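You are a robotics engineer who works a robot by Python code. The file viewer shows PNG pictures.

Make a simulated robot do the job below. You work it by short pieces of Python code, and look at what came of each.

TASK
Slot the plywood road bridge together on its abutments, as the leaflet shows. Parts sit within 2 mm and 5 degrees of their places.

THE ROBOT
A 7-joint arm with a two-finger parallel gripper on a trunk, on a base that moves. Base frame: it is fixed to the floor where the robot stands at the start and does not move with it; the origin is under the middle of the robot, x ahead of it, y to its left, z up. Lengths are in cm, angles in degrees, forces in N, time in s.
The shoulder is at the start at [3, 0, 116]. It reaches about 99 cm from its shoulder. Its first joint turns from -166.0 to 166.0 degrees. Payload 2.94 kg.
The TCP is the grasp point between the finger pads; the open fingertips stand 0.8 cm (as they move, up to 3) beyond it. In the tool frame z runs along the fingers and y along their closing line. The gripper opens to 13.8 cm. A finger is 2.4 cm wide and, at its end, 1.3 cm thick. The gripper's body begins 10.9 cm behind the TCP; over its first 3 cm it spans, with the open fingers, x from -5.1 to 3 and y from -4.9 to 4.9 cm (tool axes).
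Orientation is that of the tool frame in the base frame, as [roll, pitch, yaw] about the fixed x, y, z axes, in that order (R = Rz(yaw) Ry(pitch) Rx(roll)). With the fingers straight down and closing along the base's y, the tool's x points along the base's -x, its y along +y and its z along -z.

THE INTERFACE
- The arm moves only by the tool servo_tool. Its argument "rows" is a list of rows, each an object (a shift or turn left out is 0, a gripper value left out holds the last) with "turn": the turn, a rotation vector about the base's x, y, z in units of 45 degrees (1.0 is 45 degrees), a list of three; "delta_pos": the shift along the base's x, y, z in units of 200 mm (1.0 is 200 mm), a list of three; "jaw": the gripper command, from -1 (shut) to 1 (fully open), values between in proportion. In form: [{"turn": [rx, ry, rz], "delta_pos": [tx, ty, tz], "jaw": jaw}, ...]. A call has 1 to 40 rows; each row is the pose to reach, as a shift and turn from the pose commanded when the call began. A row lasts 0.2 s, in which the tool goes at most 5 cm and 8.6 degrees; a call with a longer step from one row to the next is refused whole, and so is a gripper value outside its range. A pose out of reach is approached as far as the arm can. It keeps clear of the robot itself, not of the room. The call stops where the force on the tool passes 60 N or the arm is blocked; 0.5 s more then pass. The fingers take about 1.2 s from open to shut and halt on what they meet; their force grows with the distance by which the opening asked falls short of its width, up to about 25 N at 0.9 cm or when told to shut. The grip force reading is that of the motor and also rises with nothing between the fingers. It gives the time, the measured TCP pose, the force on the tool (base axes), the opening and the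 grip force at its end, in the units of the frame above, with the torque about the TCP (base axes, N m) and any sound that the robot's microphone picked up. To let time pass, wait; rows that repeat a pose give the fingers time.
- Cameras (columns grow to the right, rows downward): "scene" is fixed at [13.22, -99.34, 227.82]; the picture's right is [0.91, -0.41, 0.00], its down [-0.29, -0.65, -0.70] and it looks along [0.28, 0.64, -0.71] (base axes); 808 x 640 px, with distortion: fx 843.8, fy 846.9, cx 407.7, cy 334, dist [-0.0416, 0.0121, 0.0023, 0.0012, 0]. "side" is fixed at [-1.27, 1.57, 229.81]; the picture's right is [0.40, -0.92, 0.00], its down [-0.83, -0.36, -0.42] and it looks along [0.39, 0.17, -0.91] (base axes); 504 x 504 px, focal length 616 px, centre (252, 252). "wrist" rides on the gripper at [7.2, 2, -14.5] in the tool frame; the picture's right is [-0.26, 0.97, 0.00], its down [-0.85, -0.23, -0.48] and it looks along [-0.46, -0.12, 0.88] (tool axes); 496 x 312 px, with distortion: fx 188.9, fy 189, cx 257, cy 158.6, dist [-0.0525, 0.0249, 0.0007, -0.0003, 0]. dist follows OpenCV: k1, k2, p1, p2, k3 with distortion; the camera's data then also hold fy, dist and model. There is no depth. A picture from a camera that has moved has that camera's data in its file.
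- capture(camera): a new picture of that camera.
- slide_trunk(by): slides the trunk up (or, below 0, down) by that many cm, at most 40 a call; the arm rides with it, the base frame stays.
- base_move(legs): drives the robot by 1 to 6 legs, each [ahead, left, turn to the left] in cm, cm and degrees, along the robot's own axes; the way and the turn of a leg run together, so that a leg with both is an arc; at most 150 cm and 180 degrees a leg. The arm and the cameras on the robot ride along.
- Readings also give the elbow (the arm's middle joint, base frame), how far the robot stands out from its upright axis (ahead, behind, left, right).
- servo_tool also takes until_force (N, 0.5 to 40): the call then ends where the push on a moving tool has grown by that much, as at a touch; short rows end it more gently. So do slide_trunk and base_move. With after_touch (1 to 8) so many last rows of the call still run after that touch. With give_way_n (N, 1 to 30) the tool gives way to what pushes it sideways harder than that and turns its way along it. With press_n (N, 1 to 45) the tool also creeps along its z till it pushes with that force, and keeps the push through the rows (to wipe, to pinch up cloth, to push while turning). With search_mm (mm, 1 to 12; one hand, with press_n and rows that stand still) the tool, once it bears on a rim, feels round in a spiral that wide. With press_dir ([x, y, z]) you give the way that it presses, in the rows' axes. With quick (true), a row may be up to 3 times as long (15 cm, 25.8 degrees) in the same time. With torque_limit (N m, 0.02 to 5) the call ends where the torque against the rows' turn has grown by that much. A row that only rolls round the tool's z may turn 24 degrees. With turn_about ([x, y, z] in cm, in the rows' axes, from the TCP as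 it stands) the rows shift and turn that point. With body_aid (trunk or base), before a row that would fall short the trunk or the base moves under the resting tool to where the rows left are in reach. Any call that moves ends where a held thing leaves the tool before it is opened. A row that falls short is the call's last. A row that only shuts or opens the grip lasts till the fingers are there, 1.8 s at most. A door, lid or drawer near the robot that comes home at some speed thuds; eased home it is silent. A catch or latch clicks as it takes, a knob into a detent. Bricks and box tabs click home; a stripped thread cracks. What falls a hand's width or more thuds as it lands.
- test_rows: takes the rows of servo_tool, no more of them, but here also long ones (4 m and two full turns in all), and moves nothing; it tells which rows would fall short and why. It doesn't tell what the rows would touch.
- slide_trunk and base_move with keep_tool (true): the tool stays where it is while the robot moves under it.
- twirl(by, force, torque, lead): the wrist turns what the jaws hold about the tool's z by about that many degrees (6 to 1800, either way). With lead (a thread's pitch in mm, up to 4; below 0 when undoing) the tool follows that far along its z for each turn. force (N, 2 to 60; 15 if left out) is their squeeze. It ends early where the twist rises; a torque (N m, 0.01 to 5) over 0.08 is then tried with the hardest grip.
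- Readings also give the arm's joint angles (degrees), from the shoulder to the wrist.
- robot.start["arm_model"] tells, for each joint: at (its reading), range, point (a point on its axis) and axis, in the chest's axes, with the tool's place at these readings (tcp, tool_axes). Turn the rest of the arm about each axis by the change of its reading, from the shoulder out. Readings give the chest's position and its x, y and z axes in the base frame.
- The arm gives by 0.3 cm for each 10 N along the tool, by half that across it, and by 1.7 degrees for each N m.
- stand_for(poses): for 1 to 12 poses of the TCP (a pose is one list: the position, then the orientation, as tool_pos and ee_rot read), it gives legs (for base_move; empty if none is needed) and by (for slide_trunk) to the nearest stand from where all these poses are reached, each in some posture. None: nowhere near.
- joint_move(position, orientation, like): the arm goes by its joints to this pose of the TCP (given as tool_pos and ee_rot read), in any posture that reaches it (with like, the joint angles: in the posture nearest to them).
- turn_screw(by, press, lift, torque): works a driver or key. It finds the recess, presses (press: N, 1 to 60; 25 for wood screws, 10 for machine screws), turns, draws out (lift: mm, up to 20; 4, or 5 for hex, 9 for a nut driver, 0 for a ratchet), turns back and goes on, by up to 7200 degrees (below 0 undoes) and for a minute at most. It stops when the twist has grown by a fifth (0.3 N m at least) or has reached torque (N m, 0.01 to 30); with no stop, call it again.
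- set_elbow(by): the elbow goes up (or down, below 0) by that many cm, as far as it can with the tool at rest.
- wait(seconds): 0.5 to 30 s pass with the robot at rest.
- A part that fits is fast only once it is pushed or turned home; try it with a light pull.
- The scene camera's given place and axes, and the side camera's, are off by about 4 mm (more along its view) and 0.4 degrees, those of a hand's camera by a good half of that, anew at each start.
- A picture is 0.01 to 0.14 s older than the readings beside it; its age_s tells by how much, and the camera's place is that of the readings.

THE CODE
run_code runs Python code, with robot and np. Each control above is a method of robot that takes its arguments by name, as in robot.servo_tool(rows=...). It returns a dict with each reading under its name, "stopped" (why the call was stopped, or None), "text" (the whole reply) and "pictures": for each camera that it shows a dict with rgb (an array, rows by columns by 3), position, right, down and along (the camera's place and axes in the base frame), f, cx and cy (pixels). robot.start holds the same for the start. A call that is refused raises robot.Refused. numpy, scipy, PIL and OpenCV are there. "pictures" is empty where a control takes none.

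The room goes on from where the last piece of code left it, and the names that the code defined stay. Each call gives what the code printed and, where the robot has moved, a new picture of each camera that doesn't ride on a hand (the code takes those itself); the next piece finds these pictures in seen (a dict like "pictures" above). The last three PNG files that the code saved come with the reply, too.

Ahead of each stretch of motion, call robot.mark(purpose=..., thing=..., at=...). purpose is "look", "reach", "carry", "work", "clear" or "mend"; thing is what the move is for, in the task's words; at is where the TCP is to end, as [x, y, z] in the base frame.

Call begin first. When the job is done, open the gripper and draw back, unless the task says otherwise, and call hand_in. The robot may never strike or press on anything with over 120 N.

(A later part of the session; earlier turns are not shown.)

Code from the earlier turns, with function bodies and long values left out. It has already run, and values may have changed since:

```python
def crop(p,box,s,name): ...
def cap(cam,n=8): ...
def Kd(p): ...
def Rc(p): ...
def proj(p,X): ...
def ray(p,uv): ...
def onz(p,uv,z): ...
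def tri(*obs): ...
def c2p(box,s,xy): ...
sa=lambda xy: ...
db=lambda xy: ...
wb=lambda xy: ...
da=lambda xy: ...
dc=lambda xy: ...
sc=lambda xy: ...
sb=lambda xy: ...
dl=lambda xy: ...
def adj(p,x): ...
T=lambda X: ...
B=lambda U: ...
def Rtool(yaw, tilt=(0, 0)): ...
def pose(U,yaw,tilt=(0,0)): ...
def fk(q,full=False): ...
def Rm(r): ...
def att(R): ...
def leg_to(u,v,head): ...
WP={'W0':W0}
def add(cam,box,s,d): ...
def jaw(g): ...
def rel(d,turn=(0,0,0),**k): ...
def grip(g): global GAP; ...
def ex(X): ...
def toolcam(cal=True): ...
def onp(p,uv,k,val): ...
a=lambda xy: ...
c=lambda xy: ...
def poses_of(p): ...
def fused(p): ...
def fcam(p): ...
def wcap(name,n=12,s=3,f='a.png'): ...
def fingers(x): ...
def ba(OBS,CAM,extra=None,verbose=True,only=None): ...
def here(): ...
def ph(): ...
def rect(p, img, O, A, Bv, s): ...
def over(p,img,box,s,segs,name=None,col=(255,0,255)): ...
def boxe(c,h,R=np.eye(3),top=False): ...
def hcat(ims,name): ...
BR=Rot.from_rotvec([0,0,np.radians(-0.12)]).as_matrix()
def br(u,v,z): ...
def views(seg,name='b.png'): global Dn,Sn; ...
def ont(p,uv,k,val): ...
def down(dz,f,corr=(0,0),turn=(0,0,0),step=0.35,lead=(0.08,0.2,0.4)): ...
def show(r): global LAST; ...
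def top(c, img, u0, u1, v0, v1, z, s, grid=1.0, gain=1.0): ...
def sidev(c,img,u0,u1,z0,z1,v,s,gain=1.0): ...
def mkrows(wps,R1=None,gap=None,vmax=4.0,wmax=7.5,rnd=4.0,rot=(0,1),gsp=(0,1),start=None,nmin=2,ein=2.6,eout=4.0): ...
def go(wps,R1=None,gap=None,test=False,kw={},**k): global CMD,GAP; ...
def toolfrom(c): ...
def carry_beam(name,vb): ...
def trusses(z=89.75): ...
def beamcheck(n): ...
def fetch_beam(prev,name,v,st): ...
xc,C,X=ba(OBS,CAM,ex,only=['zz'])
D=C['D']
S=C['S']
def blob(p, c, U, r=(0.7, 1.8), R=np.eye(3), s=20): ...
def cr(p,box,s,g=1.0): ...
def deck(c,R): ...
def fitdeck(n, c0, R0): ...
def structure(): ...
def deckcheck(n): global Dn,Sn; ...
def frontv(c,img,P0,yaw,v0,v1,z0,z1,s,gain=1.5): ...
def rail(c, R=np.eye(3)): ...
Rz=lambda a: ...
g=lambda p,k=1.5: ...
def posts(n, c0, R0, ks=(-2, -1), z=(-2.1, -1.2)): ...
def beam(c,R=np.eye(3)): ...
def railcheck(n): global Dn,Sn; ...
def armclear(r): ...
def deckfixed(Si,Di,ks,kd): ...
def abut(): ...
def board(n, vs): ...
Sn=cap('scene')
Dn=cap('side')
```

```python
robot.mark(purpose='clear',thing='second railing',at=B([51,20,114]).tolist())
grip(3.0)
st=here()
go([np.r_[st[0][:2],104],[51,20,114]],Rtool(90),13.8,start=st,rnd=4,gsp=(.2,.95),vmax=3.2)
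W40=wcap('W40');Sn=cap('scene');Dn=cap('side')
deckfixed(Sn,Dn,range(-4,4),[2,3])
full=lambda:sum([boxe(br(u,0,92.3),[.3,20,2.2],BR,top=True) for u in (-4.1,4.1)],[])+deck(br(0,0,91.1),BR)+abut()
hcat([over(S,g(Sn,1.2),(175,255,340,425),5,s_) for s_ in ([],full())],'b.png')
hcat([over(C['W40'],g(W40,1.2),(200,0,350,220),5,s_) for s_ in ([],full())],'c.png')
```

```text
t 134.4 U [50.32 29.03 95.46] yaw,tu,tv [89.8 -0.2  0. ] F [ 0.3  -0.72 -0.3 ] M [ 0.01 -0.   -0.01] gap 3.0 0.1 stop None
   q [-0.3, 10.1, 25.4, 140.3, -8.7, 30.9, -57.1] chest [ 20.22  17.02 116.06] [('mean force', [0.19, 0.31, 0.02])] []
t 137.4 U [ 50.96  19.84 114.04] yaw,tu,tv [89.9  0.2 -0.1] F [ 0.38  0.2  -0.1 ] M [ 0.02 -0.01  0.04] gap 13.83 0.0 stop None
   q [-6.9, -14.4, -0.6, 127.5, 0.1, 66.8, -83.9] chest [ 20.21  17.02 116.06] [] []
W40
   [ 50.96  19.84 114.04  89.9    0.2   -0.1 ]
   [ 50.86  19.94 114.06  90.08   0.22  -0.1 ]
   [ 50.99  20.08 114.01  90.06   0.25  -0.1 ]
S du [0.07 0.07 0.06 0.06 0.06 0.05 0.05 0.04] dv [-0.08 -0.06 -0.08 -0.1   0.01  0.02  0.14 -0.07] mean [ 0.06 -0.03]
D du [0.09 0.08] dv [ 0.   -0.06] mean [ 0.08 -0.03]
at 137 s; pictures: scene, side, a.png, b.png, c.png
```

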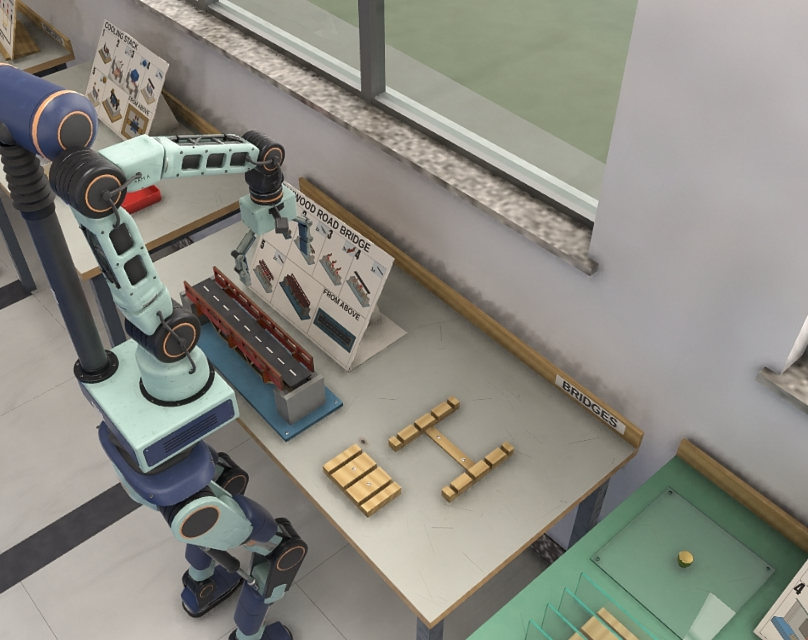

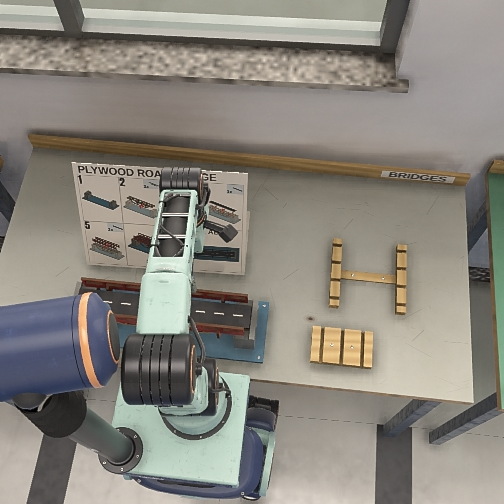

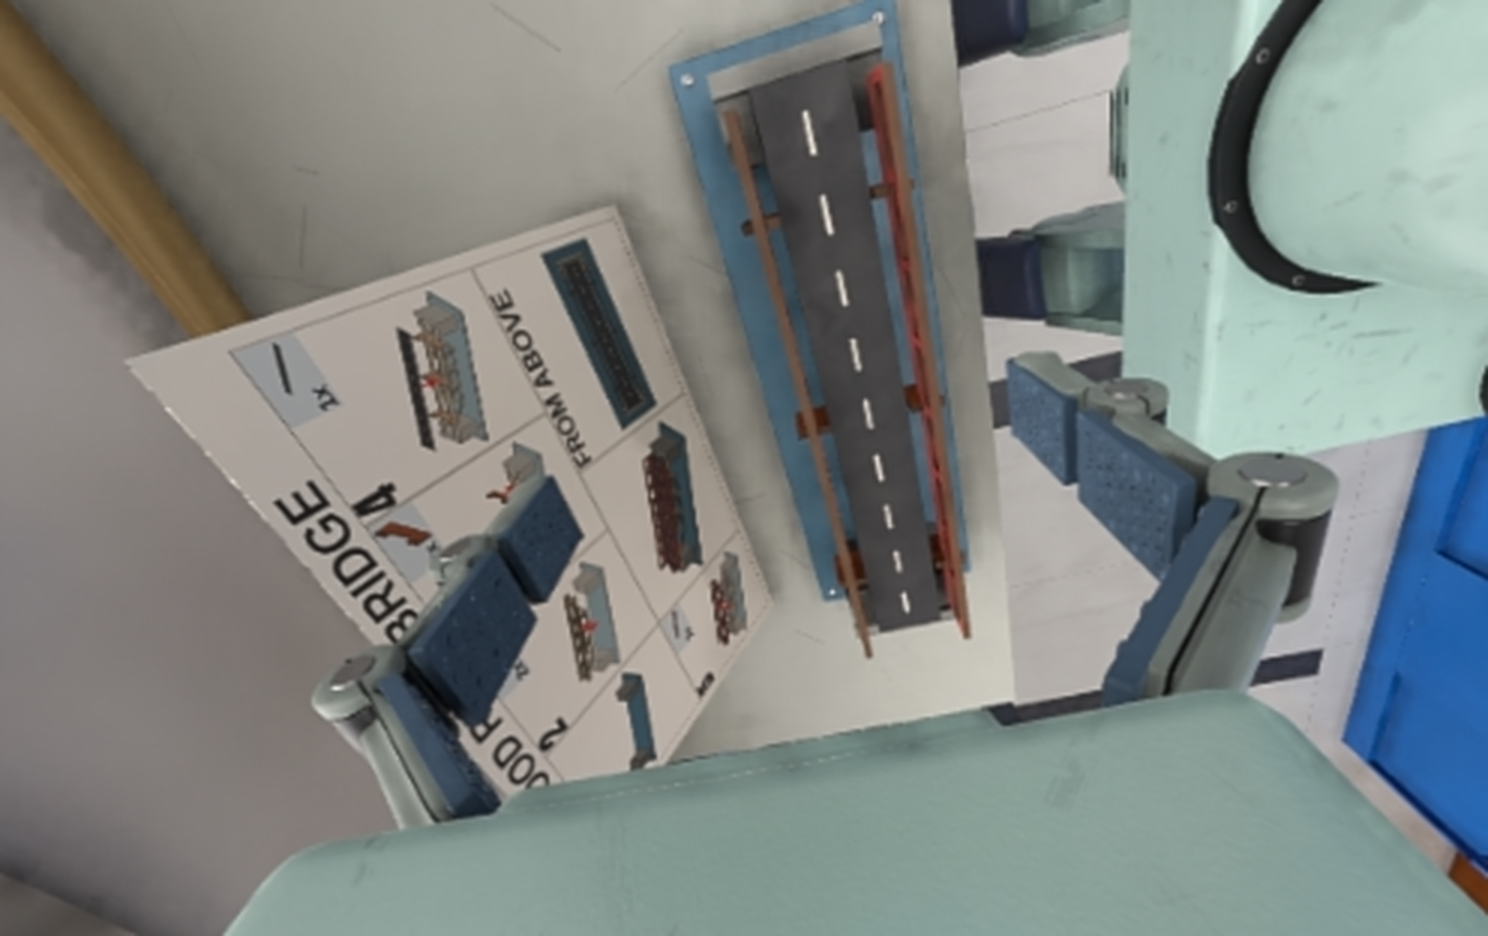

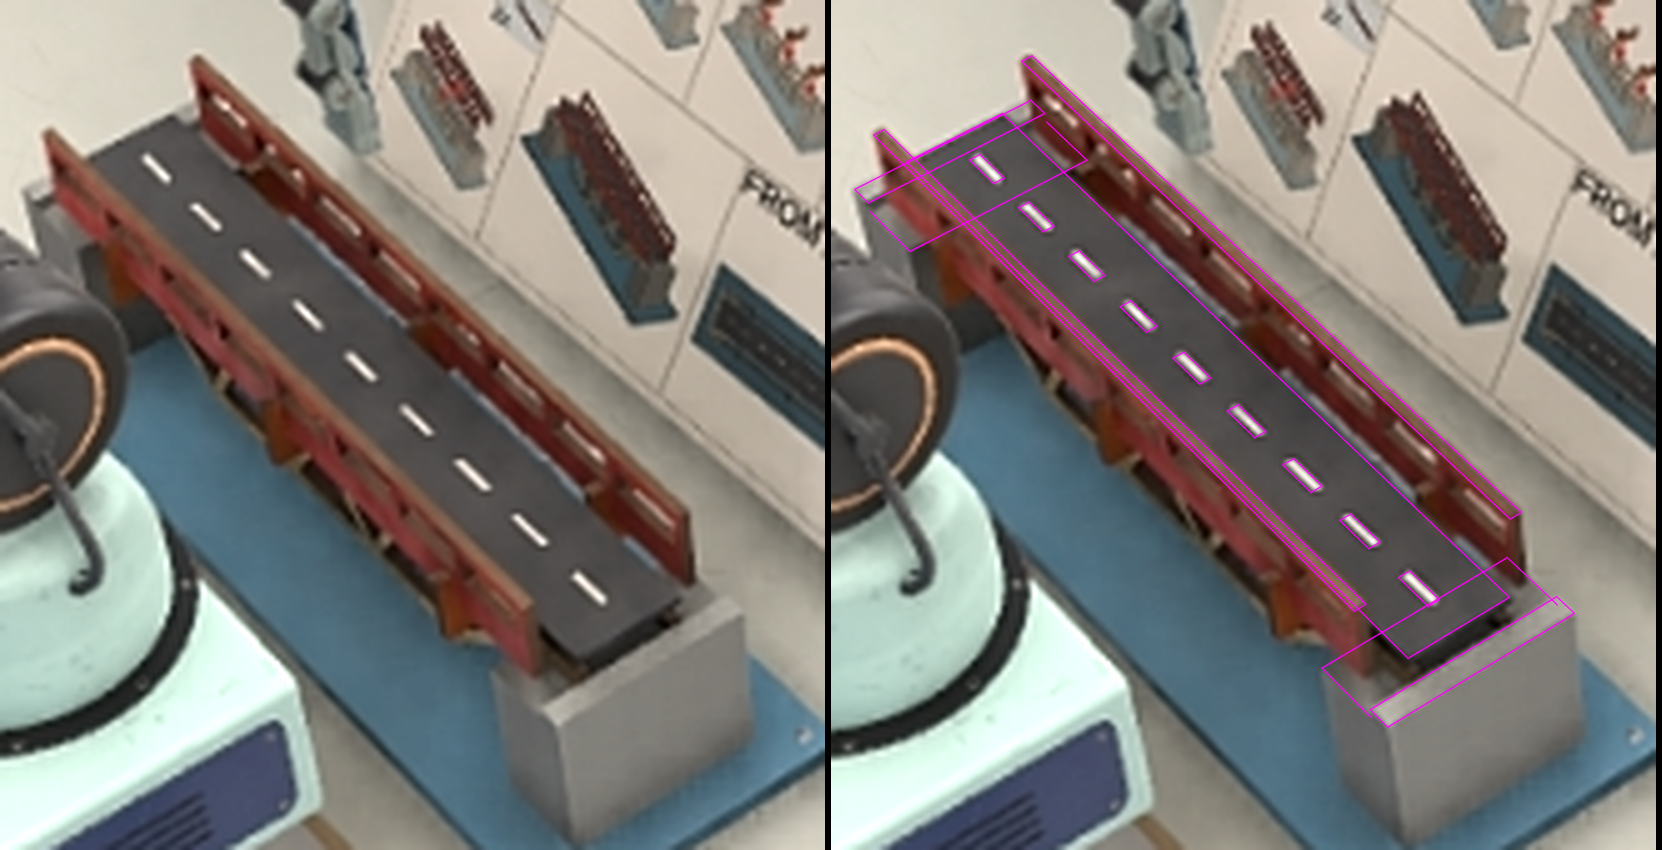

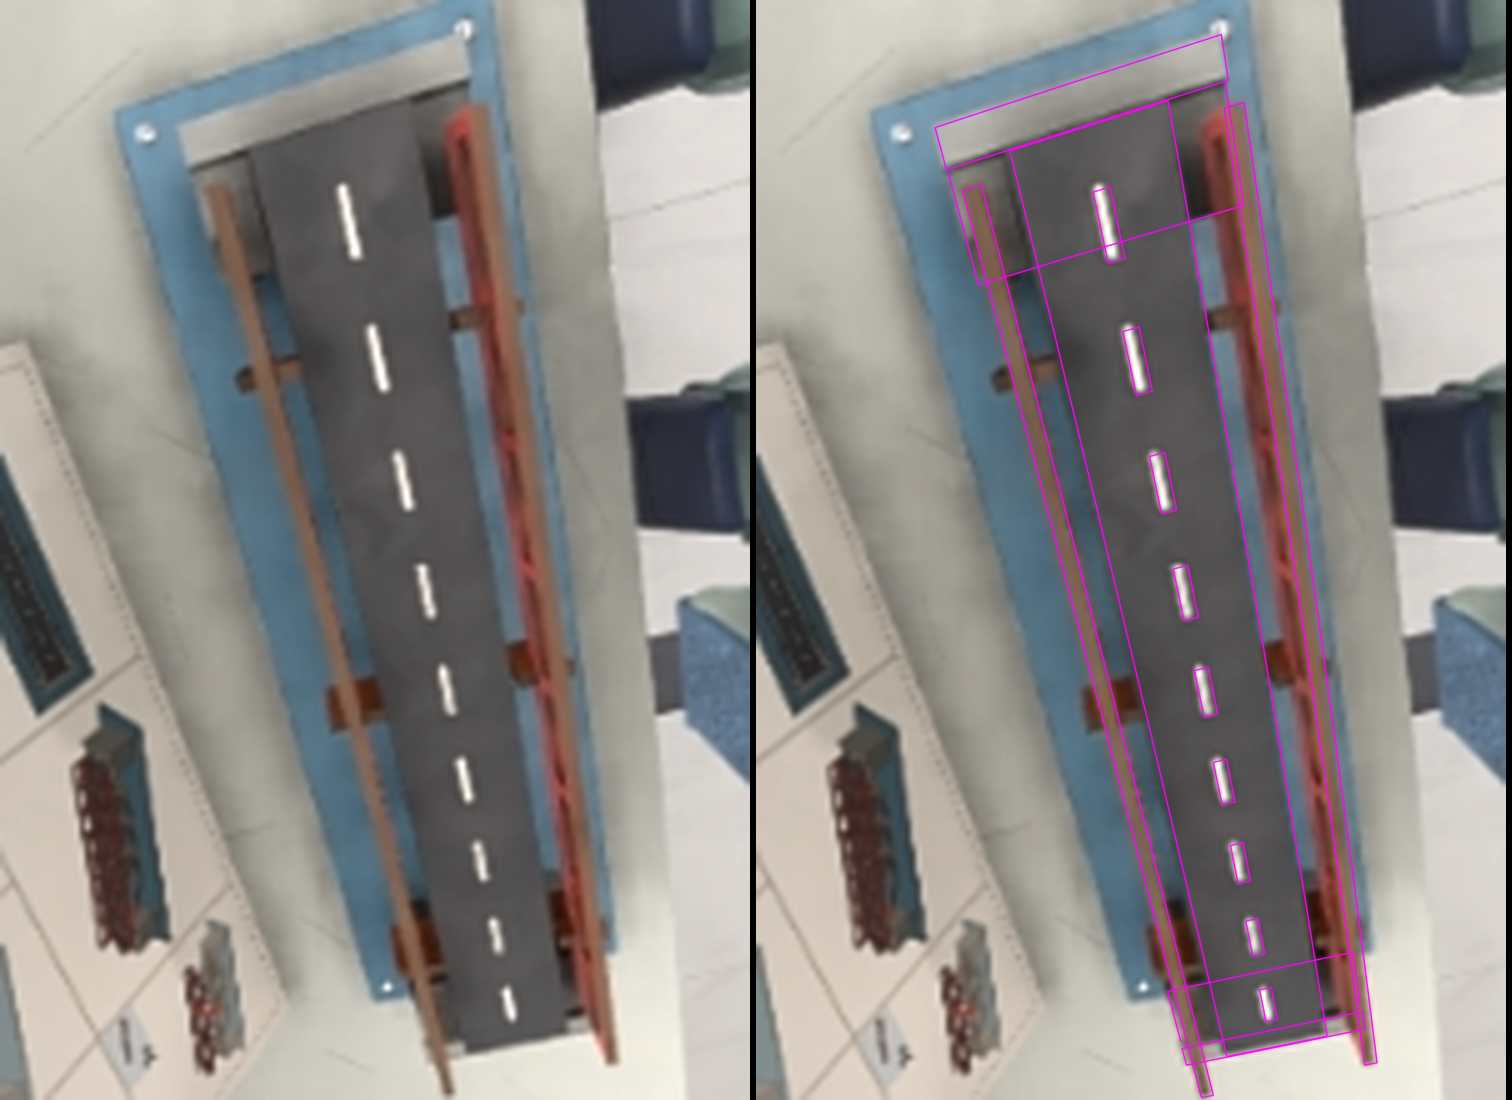

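Request:
hand_in()

```text
Handed in.
```

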